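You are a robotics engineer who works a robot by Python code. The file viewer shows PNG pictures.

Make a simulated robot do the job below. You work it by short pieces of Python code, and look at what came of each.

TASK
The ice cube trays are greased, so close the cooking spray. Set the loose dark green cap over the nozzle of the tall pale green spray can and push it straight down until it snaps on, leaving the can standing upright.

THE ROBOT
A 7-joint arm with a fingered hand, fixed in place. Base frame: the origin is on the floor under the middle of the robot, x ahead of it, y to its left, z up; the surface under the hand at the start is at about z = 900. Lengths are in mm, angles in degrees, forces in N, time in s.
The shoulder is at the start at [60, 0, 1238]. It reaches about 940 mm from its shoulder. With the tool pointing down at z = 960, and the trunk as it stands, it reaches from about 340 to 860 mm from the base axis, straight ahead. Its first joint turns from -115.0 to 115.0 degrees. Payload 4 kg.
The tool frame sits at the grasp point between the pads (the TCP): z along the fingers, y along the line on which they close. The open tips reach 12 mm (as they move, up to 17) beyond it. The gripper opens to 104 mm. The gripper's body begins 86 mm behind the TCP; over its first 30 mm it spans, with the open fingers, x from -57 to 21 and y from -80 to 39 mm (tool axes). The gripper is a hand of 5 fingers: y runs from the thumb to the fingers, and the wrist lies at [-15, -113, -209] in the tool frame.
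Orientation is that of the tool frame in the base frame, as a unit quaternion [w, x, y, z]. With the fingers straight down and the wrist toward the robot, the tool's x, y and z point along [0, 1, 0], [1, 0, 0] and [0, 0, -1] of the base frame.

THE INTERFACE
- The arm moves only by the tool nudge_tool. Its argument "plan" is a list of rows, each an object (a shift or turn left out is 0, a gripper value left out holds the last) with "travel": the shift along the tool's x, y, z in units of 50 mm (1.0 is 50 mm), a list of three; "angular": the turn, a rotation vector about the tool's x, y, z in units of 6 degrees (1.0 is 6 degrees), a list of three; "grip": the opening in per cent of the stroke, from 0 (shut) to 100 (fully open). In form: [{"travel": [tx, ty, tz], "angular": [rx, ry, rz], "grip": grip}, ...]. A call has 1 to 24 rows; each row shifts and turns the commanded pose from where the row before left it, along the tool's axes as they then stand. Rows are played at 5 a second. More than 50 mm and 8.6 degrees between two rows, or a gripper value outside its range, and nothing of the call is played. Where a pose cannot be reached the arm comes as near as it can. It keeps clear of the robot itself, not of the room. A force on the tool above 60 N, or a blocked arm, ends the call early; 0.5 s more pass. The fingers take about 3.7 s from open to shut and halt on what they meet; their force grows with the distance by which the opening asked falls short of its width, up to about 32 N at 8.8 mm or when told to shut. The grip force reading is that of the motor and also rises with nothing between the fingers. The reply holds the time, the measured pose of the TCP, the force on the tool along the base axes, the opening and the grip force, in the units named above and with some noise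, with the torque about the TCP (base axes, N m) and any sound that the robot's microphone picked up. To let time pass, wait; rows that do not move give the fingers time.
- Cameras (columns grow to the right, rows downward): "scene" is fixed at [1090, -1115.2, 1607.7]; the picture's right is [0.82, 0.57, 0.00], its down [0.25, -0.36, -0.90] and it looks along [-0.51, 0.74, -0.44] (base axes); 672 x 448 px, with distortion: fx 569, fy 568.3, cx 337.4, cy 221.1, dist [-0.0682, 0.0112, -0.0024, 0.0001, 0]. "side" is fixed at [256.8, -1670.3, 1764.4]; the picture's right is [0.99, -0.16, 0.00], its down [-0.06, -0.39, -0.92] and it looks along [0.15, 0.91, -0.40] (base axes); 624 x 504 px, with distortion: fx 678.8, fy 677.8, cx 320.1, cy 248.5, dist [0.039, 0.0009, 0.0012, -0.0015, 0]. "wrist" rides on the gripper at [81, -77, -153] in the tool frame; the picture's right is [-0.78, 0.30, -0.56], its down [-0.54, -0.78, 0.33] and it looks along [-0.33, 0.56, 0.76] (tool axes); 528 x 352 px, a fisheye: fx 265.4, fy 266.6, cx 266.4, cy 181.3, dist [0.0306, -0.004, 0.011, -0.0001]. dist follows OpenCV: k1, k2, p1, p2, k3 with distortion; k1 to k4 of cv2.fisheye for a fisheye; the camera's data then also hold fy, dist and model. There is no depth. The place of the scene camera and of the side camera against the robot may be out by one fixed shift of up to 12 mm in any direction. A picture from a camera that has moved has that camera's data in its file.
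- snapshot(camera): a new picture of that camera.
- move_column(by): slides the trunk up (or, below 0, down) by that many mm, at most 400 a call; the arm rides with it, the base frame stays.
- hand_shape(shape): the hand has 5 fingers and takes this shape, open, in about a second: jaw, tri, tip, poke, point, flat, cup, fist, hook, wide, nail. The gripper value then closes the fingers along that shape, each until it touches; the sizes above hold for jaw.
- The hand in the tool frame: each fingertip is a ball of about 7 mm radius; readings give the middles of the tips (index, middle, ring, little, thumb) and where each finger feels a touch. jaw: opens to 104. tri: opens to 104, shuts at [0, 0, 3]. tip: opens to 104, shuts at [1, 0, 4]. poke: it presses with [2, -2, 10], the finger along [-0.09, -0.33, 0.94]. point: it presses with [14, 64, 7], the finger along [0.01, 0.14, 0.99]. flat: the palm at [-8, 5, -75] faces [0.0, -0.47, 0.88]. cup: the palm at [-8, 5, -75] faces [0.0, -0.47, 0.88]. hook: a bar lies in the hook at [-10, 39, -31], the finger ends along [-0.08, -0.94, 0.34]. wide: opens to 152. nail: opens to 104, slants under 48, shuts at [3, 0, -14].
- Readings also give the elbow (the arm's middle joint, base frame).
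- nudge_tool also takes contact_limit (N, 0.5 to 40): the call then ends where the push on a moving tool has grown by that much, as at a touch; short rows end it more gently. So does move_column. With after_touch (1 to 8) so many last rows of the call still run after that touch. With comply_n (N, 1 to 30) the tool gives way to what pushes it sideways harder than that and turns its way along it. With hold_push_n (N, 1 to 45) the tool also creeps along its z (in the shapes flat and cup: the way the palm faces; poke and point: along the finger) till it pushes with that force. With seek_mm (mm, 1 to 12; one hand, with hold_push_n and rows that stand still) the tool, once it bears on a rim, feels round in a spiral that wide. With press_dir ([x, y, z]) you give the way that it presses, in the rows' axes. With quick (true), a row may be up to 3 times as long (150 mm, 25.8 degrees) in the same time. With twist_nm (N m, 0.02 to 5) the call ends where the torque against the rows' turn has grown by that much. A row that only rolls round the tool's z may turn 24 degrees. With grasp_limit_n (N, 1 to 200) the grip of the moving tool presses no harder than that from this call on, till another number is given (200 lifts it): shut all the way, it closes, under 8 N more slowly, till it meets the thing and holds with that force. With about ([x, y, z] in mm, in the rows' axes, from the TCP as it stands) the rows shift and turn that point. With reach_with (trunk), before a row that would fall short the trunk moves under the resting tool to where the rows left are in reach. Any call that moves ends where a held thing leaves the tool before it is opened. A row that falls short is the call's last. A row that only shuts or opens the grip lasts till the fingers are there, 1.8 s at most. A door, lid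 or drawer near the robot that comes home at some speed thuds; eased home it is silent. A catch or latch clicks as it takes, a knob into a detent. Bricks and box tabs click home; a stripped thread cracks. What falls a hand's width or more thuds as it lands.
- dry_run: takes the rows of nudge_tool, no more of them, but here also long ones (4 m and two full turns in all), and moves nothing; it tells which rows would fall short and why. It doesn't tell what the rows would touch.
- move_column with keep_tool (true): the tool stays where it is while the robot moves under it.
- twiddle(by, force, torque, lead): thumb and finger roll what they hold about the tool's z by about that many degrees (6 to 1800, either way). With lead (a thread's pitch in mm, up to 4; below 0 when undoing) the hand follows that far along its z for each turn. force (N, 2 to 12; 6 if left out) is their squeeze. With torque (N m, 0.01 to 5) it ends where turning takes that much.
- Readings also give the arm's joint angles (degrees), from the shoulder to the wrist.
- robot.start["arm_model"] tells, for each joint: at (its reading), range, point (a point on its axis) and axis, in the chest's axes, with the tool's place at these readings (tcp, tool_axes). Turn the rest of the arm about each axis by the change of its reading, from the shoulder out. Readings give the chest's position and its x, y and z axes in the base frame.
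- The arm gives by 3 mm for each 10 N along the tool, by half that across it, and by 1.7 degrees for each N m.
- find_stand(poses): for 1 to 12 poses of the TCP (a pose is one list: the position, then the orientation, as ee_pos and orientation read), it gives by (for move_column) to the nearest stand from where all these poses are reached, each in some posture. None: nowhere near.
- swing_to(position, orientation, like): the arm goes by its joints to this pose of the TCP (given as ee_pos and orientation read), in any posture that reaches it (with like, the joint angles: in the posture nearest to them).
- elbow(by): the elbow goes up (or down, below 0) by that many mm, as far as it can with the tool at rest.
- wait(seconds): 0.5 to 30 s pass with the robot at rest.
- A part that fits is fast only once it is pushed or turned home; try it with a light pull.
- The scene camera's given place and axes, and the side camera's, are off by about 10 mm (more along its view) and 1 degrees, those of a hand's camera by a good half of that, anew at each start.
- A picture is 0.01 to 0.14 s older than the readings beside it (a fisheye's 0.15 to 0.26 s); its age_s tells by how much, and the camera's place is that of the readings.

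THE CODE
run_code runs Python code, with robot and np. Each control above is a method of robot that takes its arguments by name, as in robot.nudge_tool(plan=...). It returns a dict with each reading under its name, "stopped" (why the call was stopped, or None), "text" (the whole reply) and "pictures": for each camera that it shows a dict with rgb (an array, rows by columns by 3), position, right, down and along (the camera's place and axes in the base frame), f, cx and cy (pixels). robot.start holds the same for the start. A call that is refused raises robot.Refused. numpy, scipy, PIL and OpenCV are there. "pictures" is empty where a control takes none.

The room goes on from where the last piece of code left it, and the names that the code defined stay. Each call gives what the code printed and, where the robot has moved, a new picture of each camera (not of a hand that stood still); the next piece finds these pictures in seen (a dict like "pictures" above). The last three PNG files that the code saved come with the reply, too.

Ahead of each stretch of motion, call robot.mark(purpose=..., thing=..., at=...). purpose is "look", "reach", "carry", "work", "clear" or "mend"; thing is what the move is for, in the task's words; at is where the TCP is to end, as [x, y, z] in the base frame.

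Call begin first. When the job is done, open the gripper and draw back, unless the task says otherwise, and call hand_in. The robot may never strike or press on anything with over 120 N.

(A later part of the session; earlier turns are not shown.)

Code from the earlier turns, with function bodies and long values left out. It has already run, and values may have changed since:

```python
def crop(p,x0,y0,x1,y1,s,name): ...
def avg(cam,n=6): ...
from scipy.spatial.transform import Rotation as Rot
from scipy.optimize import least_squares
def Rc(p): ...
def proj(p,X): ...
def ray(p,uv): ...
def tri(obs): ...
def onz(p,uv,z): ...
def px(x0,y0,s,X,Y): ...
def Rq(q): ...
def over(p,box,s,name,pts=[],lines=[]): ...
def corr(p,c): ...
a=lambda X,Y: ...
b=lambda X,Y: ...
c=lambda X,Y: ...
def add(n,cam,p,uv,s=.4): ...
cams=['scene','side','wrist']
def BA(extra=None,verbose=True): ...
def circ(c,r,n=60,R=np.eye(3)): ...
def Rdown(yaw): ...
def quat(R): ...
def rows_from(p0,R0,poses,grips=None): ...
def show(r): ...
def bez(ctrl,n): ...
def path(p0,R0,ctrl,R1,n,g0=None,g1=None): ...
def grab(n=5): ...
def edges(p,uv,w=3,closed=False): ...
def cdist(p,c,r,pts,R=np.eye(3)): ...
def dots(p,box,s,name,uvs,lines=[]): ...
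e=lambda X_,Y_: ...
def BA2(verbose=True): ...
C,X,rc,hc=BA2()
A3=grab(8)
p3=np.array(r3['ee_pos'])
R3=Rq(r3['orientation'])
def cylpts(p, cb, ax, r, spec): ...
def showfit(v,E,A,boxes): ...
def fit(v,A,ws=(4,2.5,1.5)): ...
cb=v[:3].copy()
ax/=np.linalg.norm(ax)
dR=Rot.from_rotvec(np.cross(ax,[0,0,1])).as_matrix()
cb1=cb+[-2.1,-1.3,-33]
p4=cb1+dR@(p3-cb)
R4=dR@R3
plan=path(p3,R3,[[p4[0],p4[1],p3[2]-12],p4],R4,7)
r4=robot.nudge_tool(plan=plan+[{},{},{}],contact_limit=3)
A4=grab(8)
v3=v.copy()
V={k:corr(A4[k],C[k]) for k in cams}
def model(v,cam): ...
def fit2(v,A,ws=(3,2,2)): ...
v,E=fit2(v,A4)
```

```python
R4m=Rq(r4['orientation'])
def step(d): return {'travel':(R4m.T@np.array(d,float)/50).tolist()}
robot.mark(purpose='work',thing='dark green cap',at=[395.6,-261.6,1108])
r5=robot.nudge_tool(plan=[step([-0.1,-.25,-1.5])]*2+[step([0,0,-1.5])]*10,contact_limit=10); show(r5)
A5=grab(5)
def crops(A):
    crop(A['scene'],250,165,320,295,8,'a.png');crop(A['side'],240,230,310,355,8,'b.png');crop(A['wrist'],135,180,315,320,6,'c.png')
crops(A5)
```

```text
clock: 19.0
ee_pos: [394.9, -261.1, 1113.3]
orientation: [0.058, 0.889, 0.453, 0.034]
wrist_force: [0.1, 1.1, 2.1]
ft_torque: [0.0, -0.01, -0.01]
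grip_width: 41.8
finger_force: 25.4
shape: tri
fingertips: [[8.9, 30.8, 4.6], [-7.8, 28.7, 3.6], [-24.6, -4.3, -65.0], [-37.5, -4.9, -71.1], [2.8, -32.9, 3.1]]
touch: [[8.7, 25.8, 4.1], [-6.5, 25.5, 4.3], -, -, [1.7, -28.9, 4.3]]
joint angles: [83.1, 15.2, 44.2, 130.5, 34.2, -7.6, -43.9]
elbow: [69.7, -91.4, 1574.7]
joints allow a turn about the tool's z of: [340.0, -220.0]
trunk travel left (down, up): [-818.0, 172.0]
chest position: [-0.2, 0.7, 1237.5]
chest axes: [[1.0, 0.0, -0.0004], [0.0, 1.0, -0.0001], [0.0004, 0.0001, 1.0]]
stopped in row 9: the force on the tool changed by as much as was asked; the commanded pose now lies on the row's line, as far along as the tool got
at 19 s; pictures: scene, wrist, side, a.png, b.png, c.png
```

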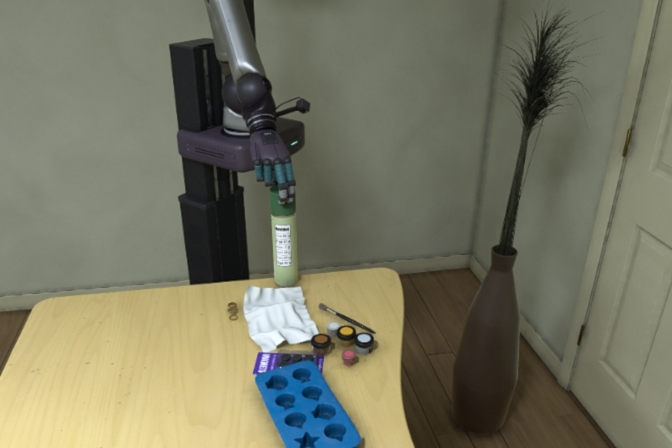

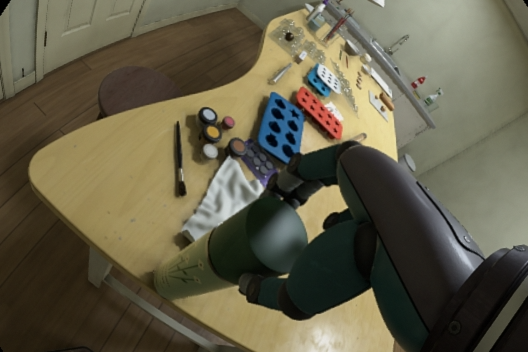

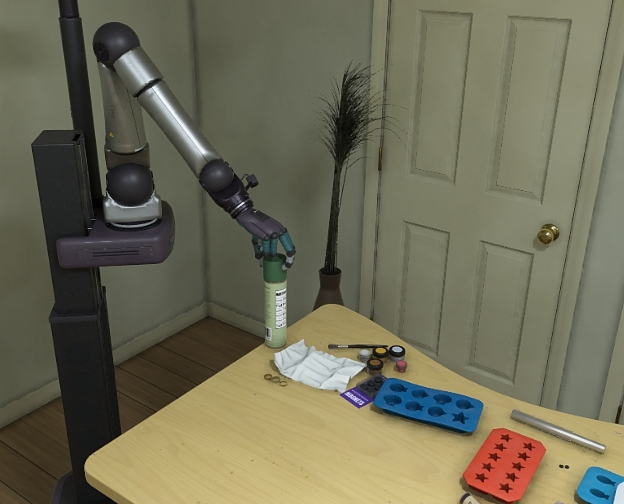

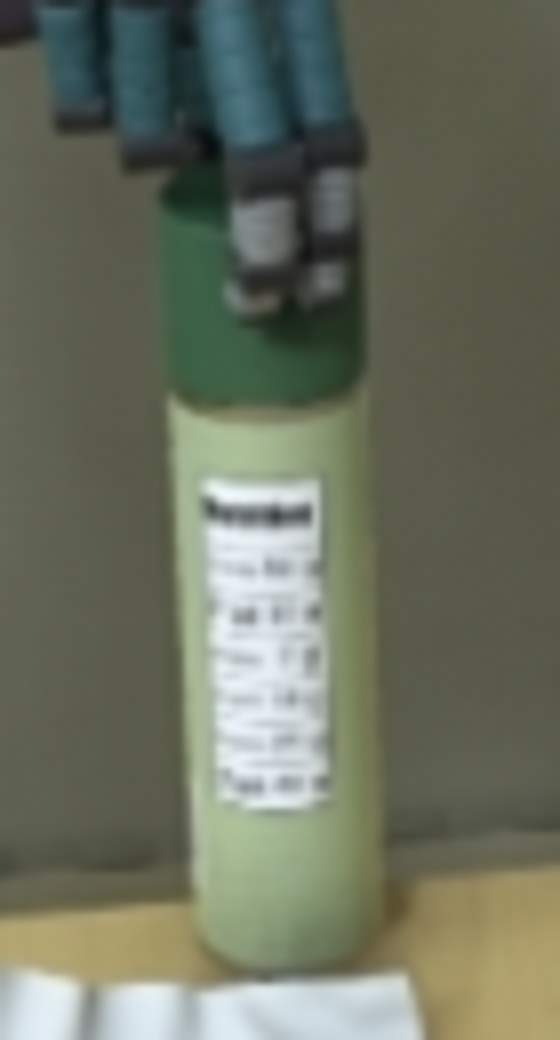

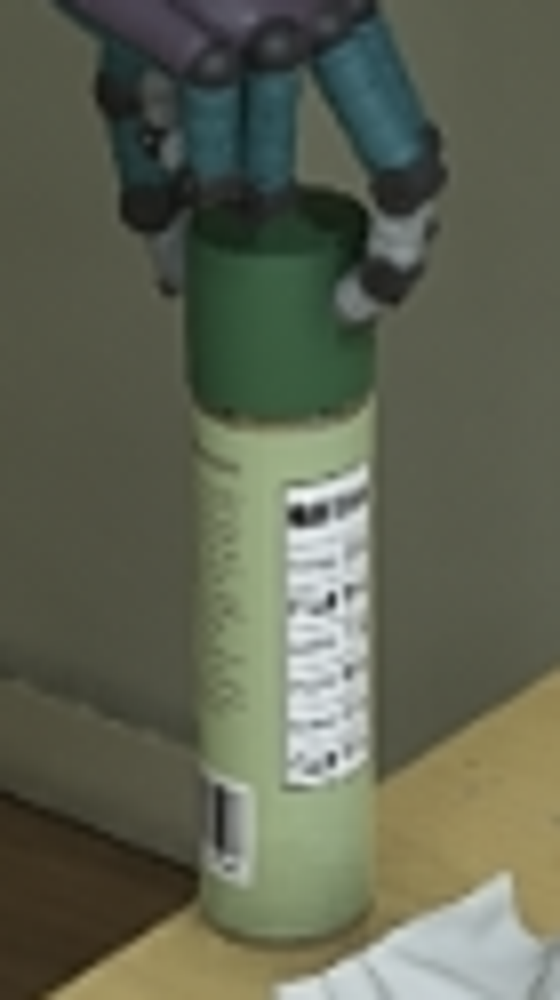

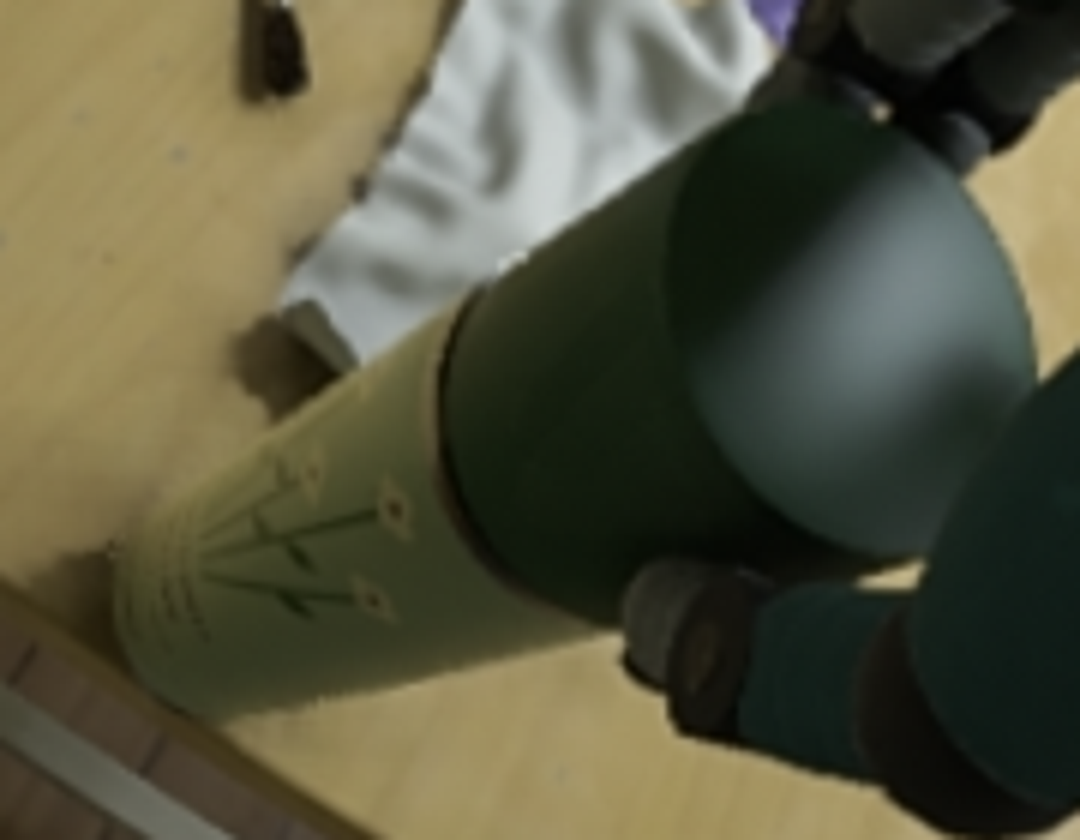

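```python
robot.mark(purpose='work',thing='dark green cap',at=[395,-261,1109])
r6=robot.nudge_tool(plan=[step([0,0,-1.25])]*13,contact_limit=30); show(r6)
A6=grab(5); crops(A6)
```

```text
clock: 21.9
ee_pos: [394.2, -260.4, 1109.9]
orientation: [0.059, 0.889, 0.453, 0.036]
wrist_force: [-1.6, 1.7, 31.6]
ft_torque: [0.17, 0.12, -0.07]
grip_width: 43.0
finger_force: 24.9
shape: tri
fingertips: [[9.3, 29.6, 4.6], [-9.0, 29.4, 3.6], [-24.6, -4.3, -65.0], [-37.5, -4.9, -71.1], [2.8, -32.9, 3.1]]
touch: [[8.6, 25.9, 2.2], [-7.0, 25.1, 3.1], -, -, [1.4, -27.5, 2.7]]
joint angles: [82.5, 16.6, 43.9, 130.5, 33.8, -8.9, -43.9]
elbow: [75.2, -98.1, 1572.7]
joints allow a turn about the tool's z of: [340.0, -220.0]
trunk travel left (down, up): [-818.0, 172.0]
chest position: [-0.2, 1.5, 1237.6]
chest axes: [[1.0, 0.0, 0.0013], [0.0, 1.0, -0.0013], [-0.0013, 0.0013, 1.0]]
heard: snap
at 22 s; pictures: scene, wrist, side, a.png, b.png, c.png
```

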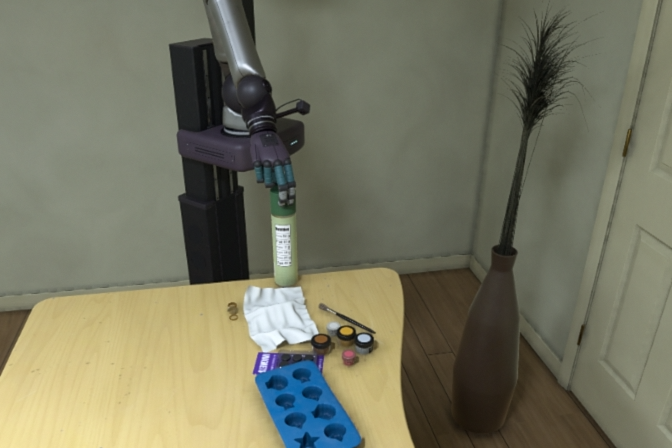

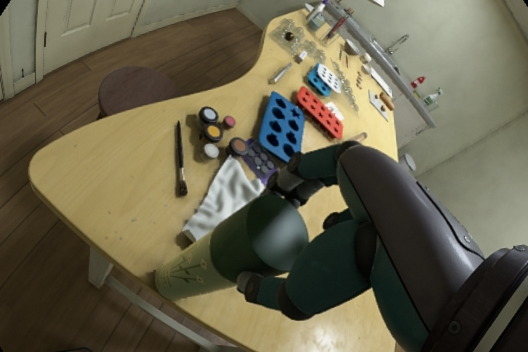

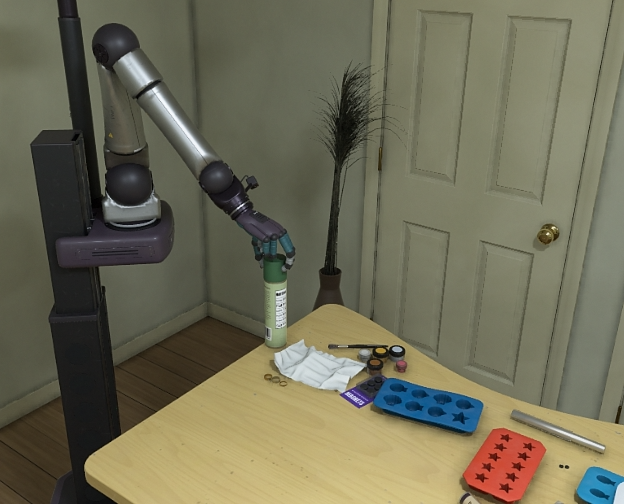

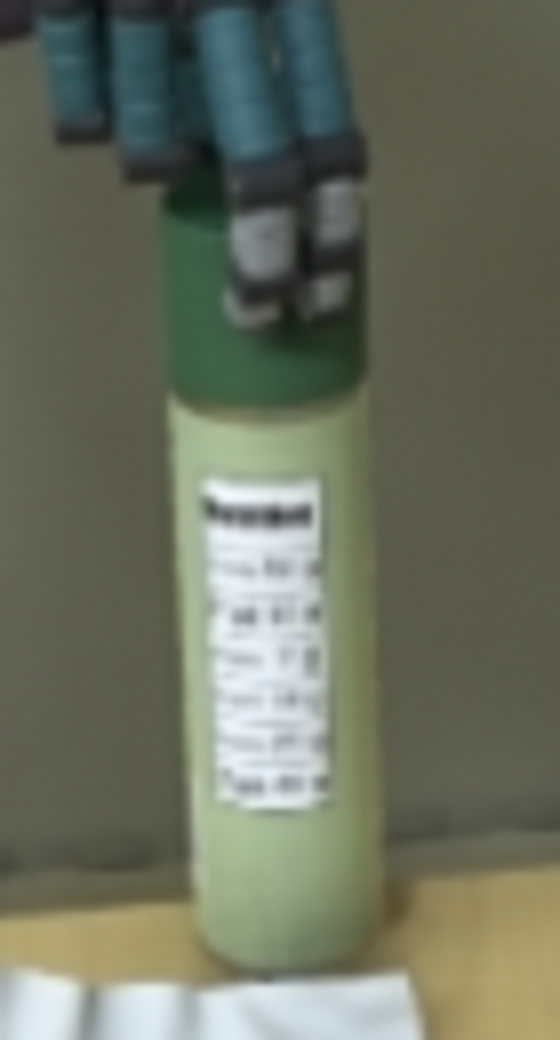

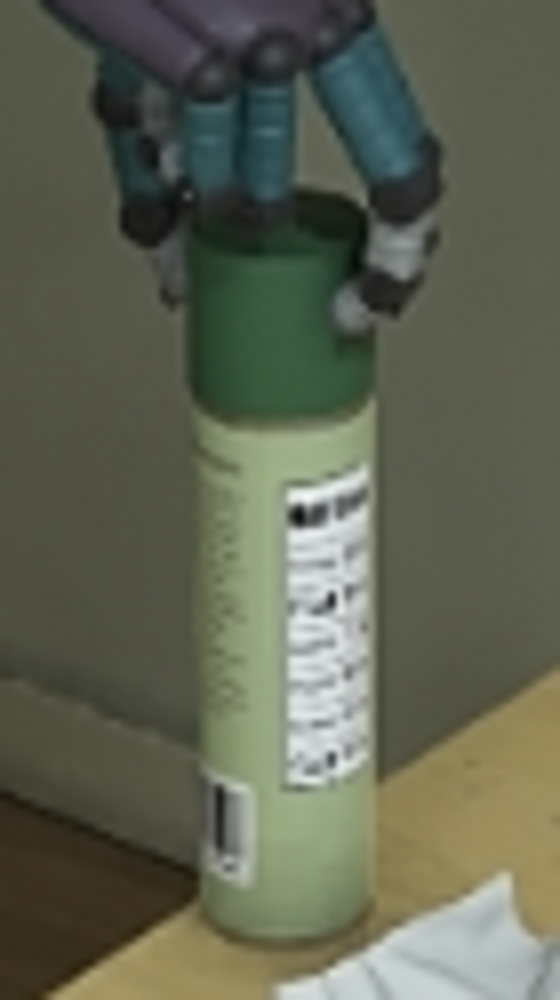

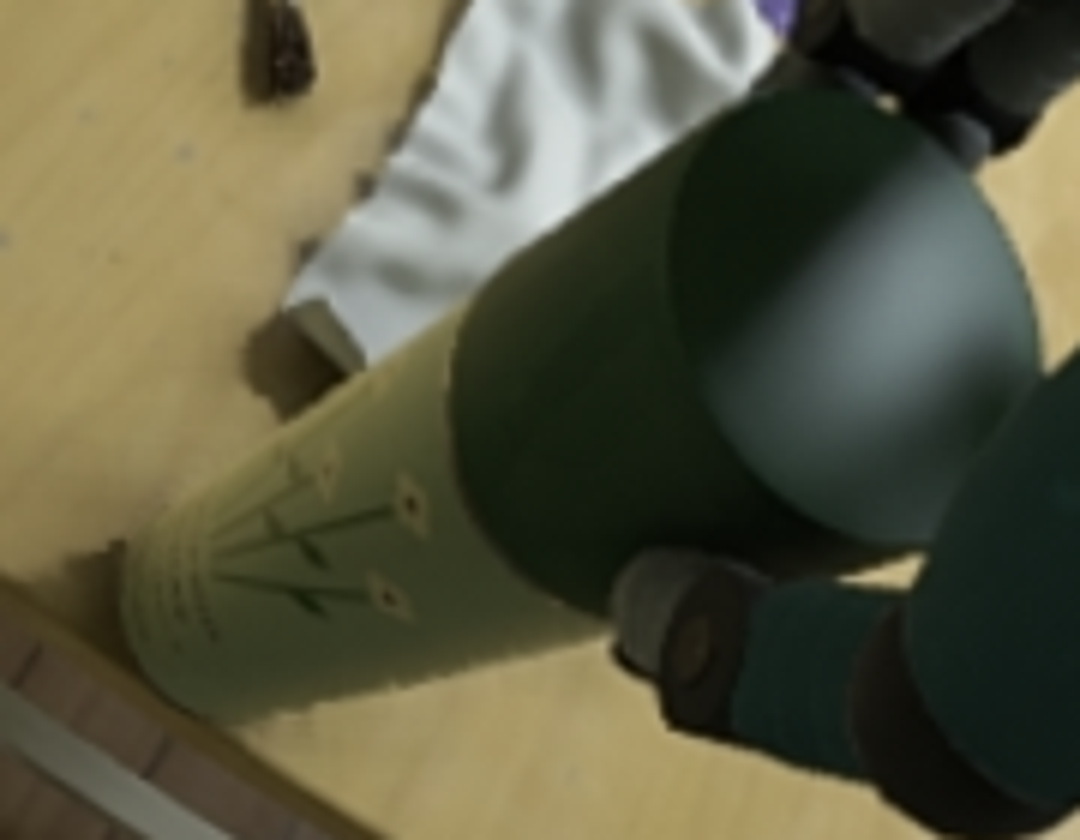

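```python
robot.mark(purpose='work',thing='dark green cap',at=[395,-261,1113.5])
r7=robot.nudge_tool(plan=[step([0,0,d]) for d in (3,4,4,3,1.5,1)]+[{}]*4); show(r7)
A7=grab(5); crops(A7)
```

```text
clock: 24.0
ee_pos: [394.7, -260.8, 1113.4]
orientation: [0.055, 0.888, 0.454, 0.035]
wrist_force: [-0.3, -0.8, -3.3]
mean force: [0.0, 0.0, -2.55]
ft_torque: [0.01, 0.02, -0.03]
grip_width: 41.6
finger_force: 25.0
shape: tri
fingertips: [[9.3, 29.6, 4.6], [-7.6, 28.8, 4.0], [-24.6, -4.3, -65.0], [-37.5, -4.9, -71.1], [0.9, -32.5, 3.3]]
touch: [[9.6, 26.2, 4.0], [-7.3, 24.4, 4.4], -, -, [1.9, -27.1, 3.4]]
joint angles: [82.6, 15.0, 43.5, 130.4, 33.9, -6.9, -43.5]
elbow: [73.2, -91.2, 1578.8]
joints allow a turn about the tool's z of: [340.0, -220.0]
trunk travel left (down, up): [-818.0, 172.0]
chest position: [1.0, -0.5, 1238.0]
chest axes: [[1.0, 0.0, -0.0007], [0.0, 1.0, 0.0002], [0.0007, -0.0002, 1.0]]
at 24 s; pictures: scene, wrist, side, a.png, b.png, c.png
```

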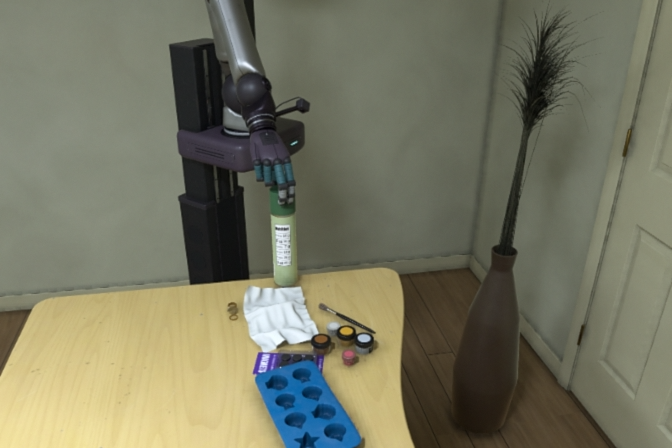

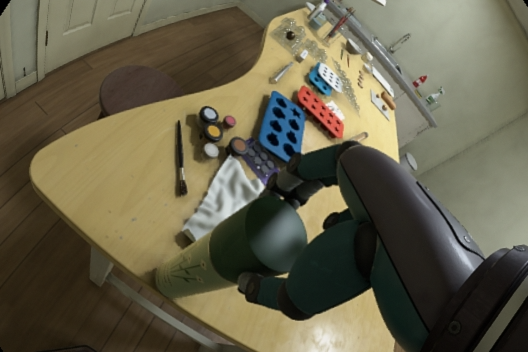

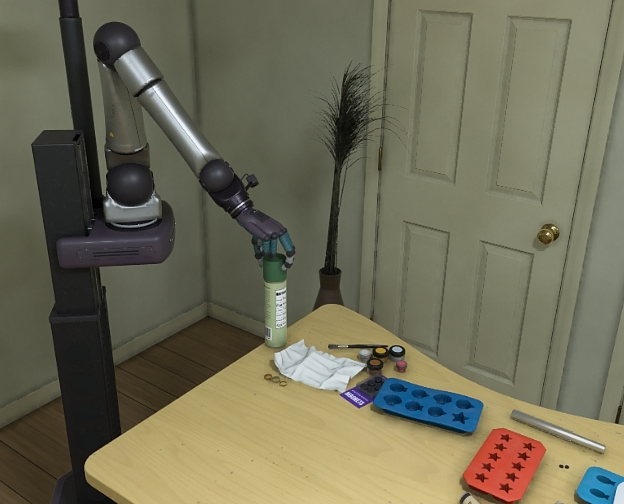

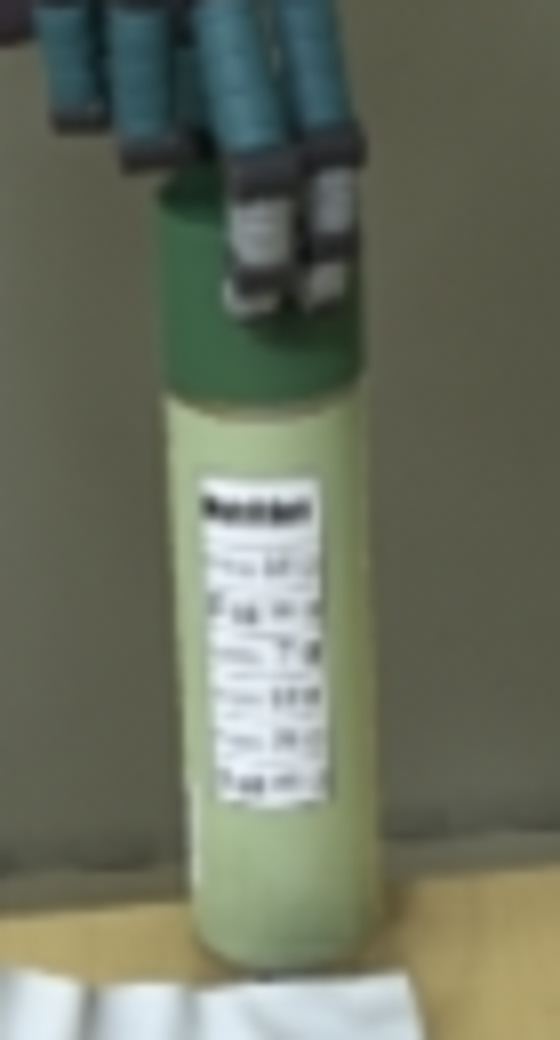

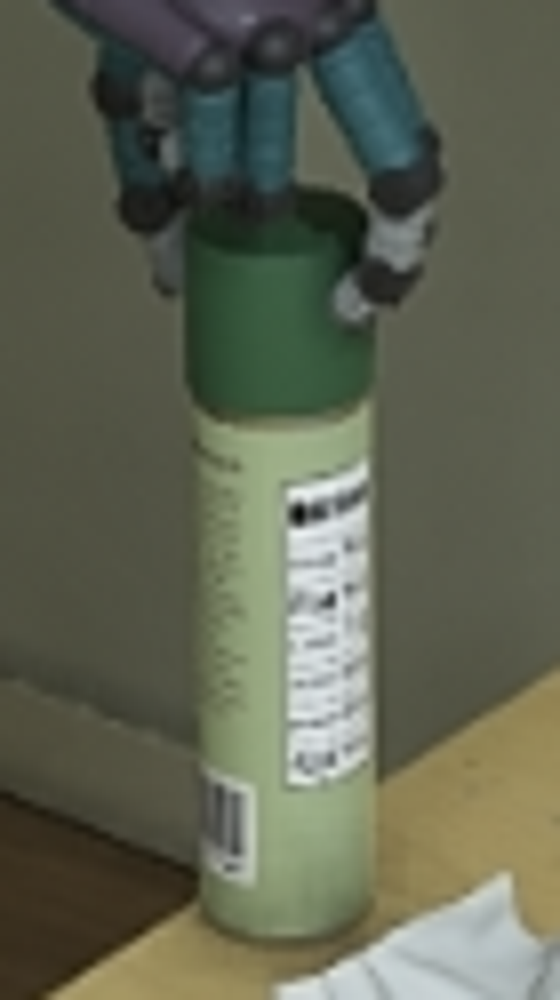

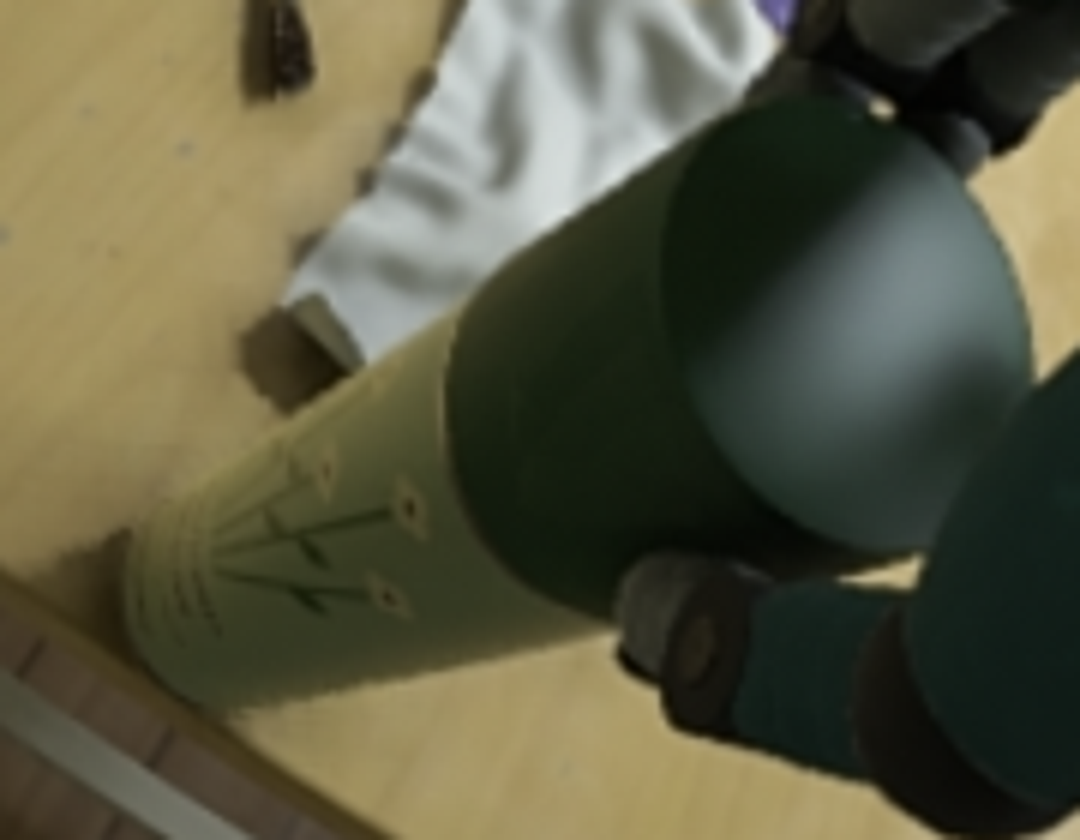

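```python
robot.mark(purpose='work',thing='spray can',at=[394.7,-260.8,1111.5])
r8=robot.nudge_tool(plan=[step([0,0,-1.2])]*2+[{}]*3); print(r8['ee_pos'],r8['mean force'])
if r8['mean force'][2]>-0.8:
    up=[step(d) for d in ([0,0,6],[0,0,14],[0,0,22],[0,0,28],[0,0,22],[0,0,10])]
    d=robot.dry_run(plan=up); print(d['text'])
    if 'every row' in d['text']:
        robot.mark(purpose='clear',thing='dark green cap',at=[394.7,-260.8,1213.5])
        r9=robot.nudge_tool(plan=[{'grip':80}]+up); show(r9)
        A9=grab(5); crops(A9)
```

```text
[394.2, -261.5, 1111.9] [0.37, 0.51, 1.19]
every row is in reach
fingertips at the last pose, as now bent (base frame): [[424.0, -271.0, 1214.0], [412.0, -285.0, 1214.0], [368.0, -274.0, 1277.0], [360.0, -283.0, 1283.0], [369.0, -240.0, 1207.0]]
clock: 28.3
ee_pos: [391.2, -260.8, 1215.7]
orientation: [0.055, 0.888, 0.454, 0.035]
wrist_force: [0.2, -0.2, -0.8]
ft_torque: [0.0, 0.0, -0.01]
grip_width: 82.5
finger_force: 0.1
shape: tri
fingertips: [[8.2, 47.6, 3.8], [-8.7, 49.6, 3.9], [-24.6, -7.6, -55.5], [-36.4, -8.8, -61.8], [0.6, -50.4, 3.1]]
joint angles: [76.5, -3.3, 32.6, 123.7, 27.0, 16.7, -30.2]
elbow: [53.6, 20.2, 1587.4]
joints allow a turn about the tool's z of: [0.0, 0.0]
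trunk travel left (down, up): [-818.0, 172.0]
chest position: [0.7, 0.0, 1238.1]
chest axes: [[1.0, 0.0, -0.0005], [0.0, 1.0, -0.0002], [0.0005, 0.0002, 1.0]]
at 28 s; pictures: scene, wrist, side, a.png, b.png, c.png
```

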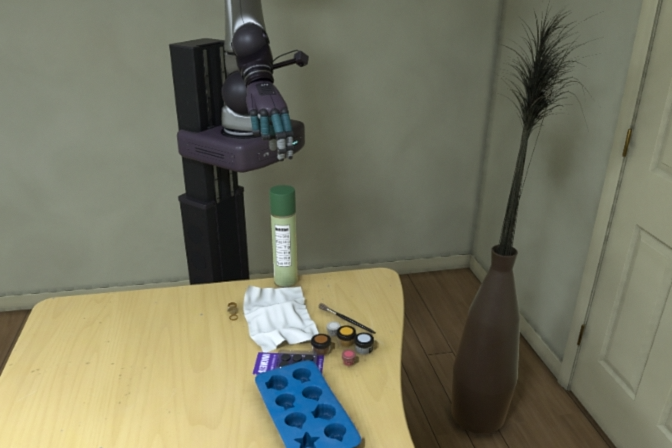

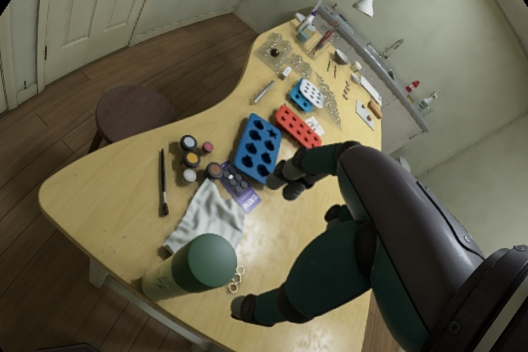

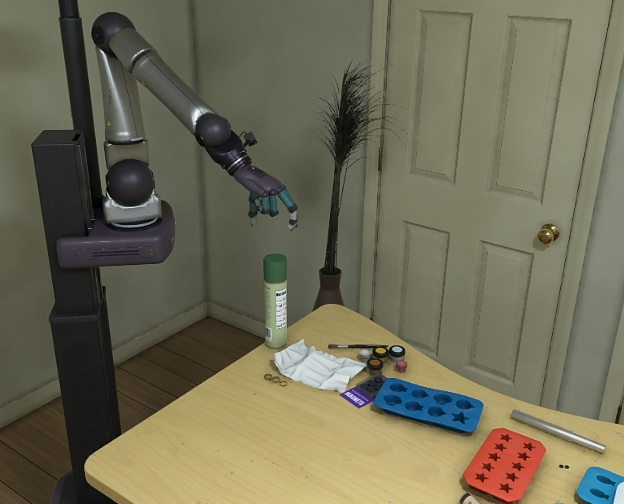

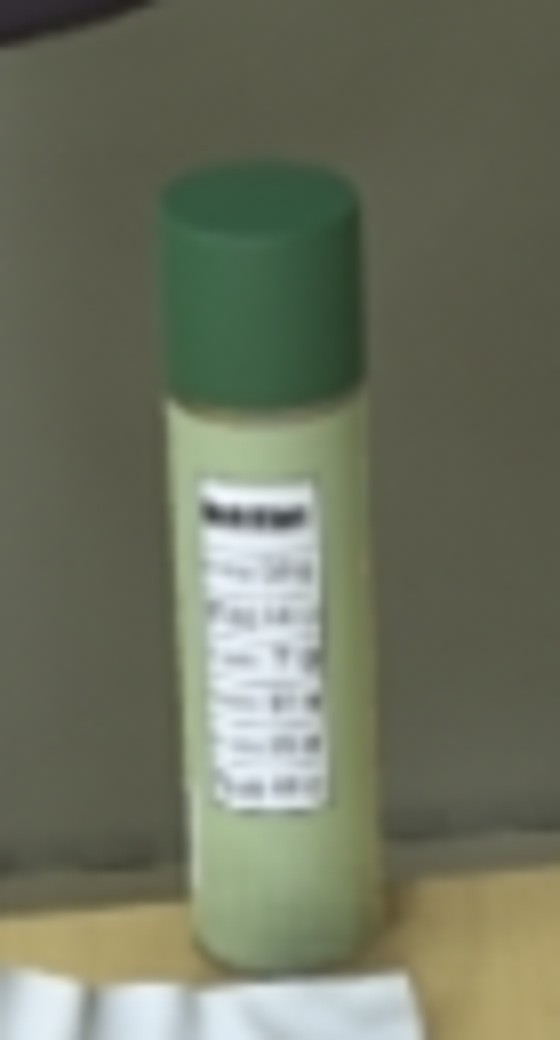

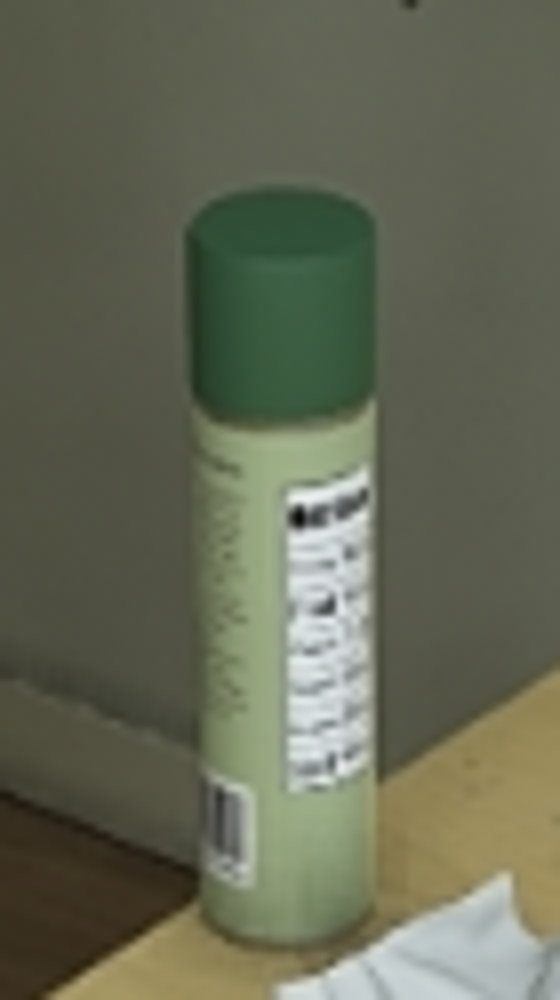

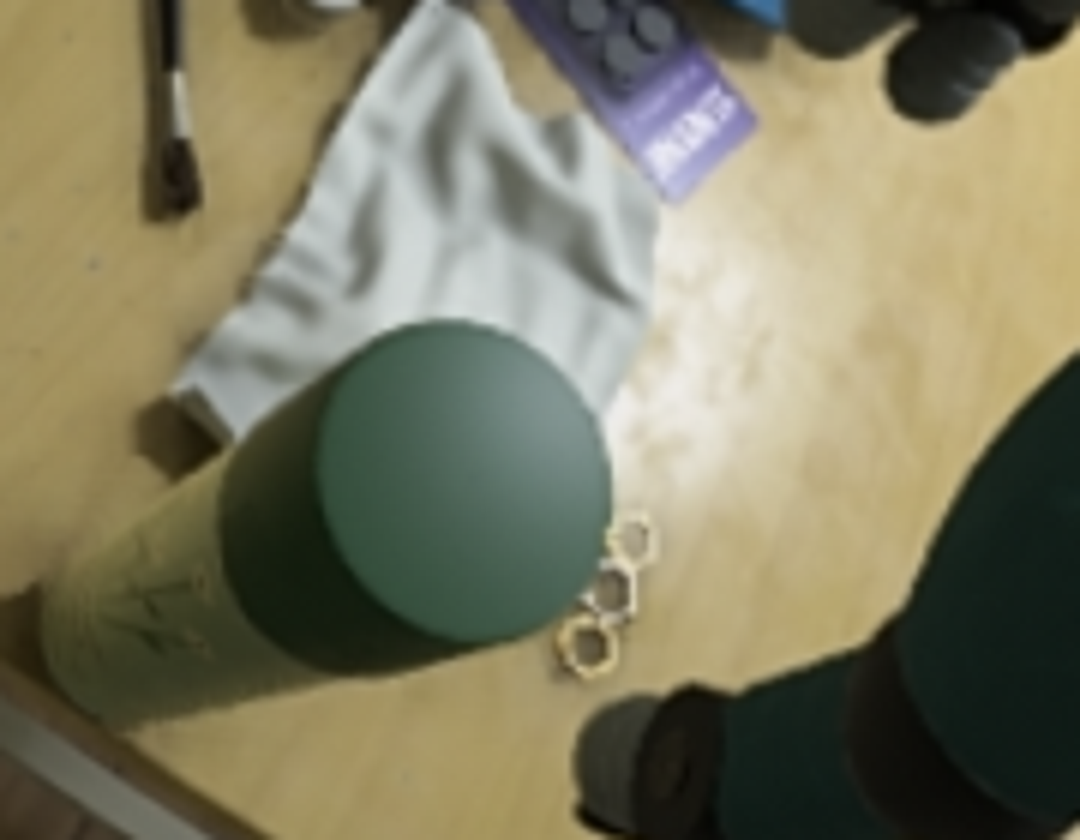

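Request:
hand_in()

```text
Handed in.
```

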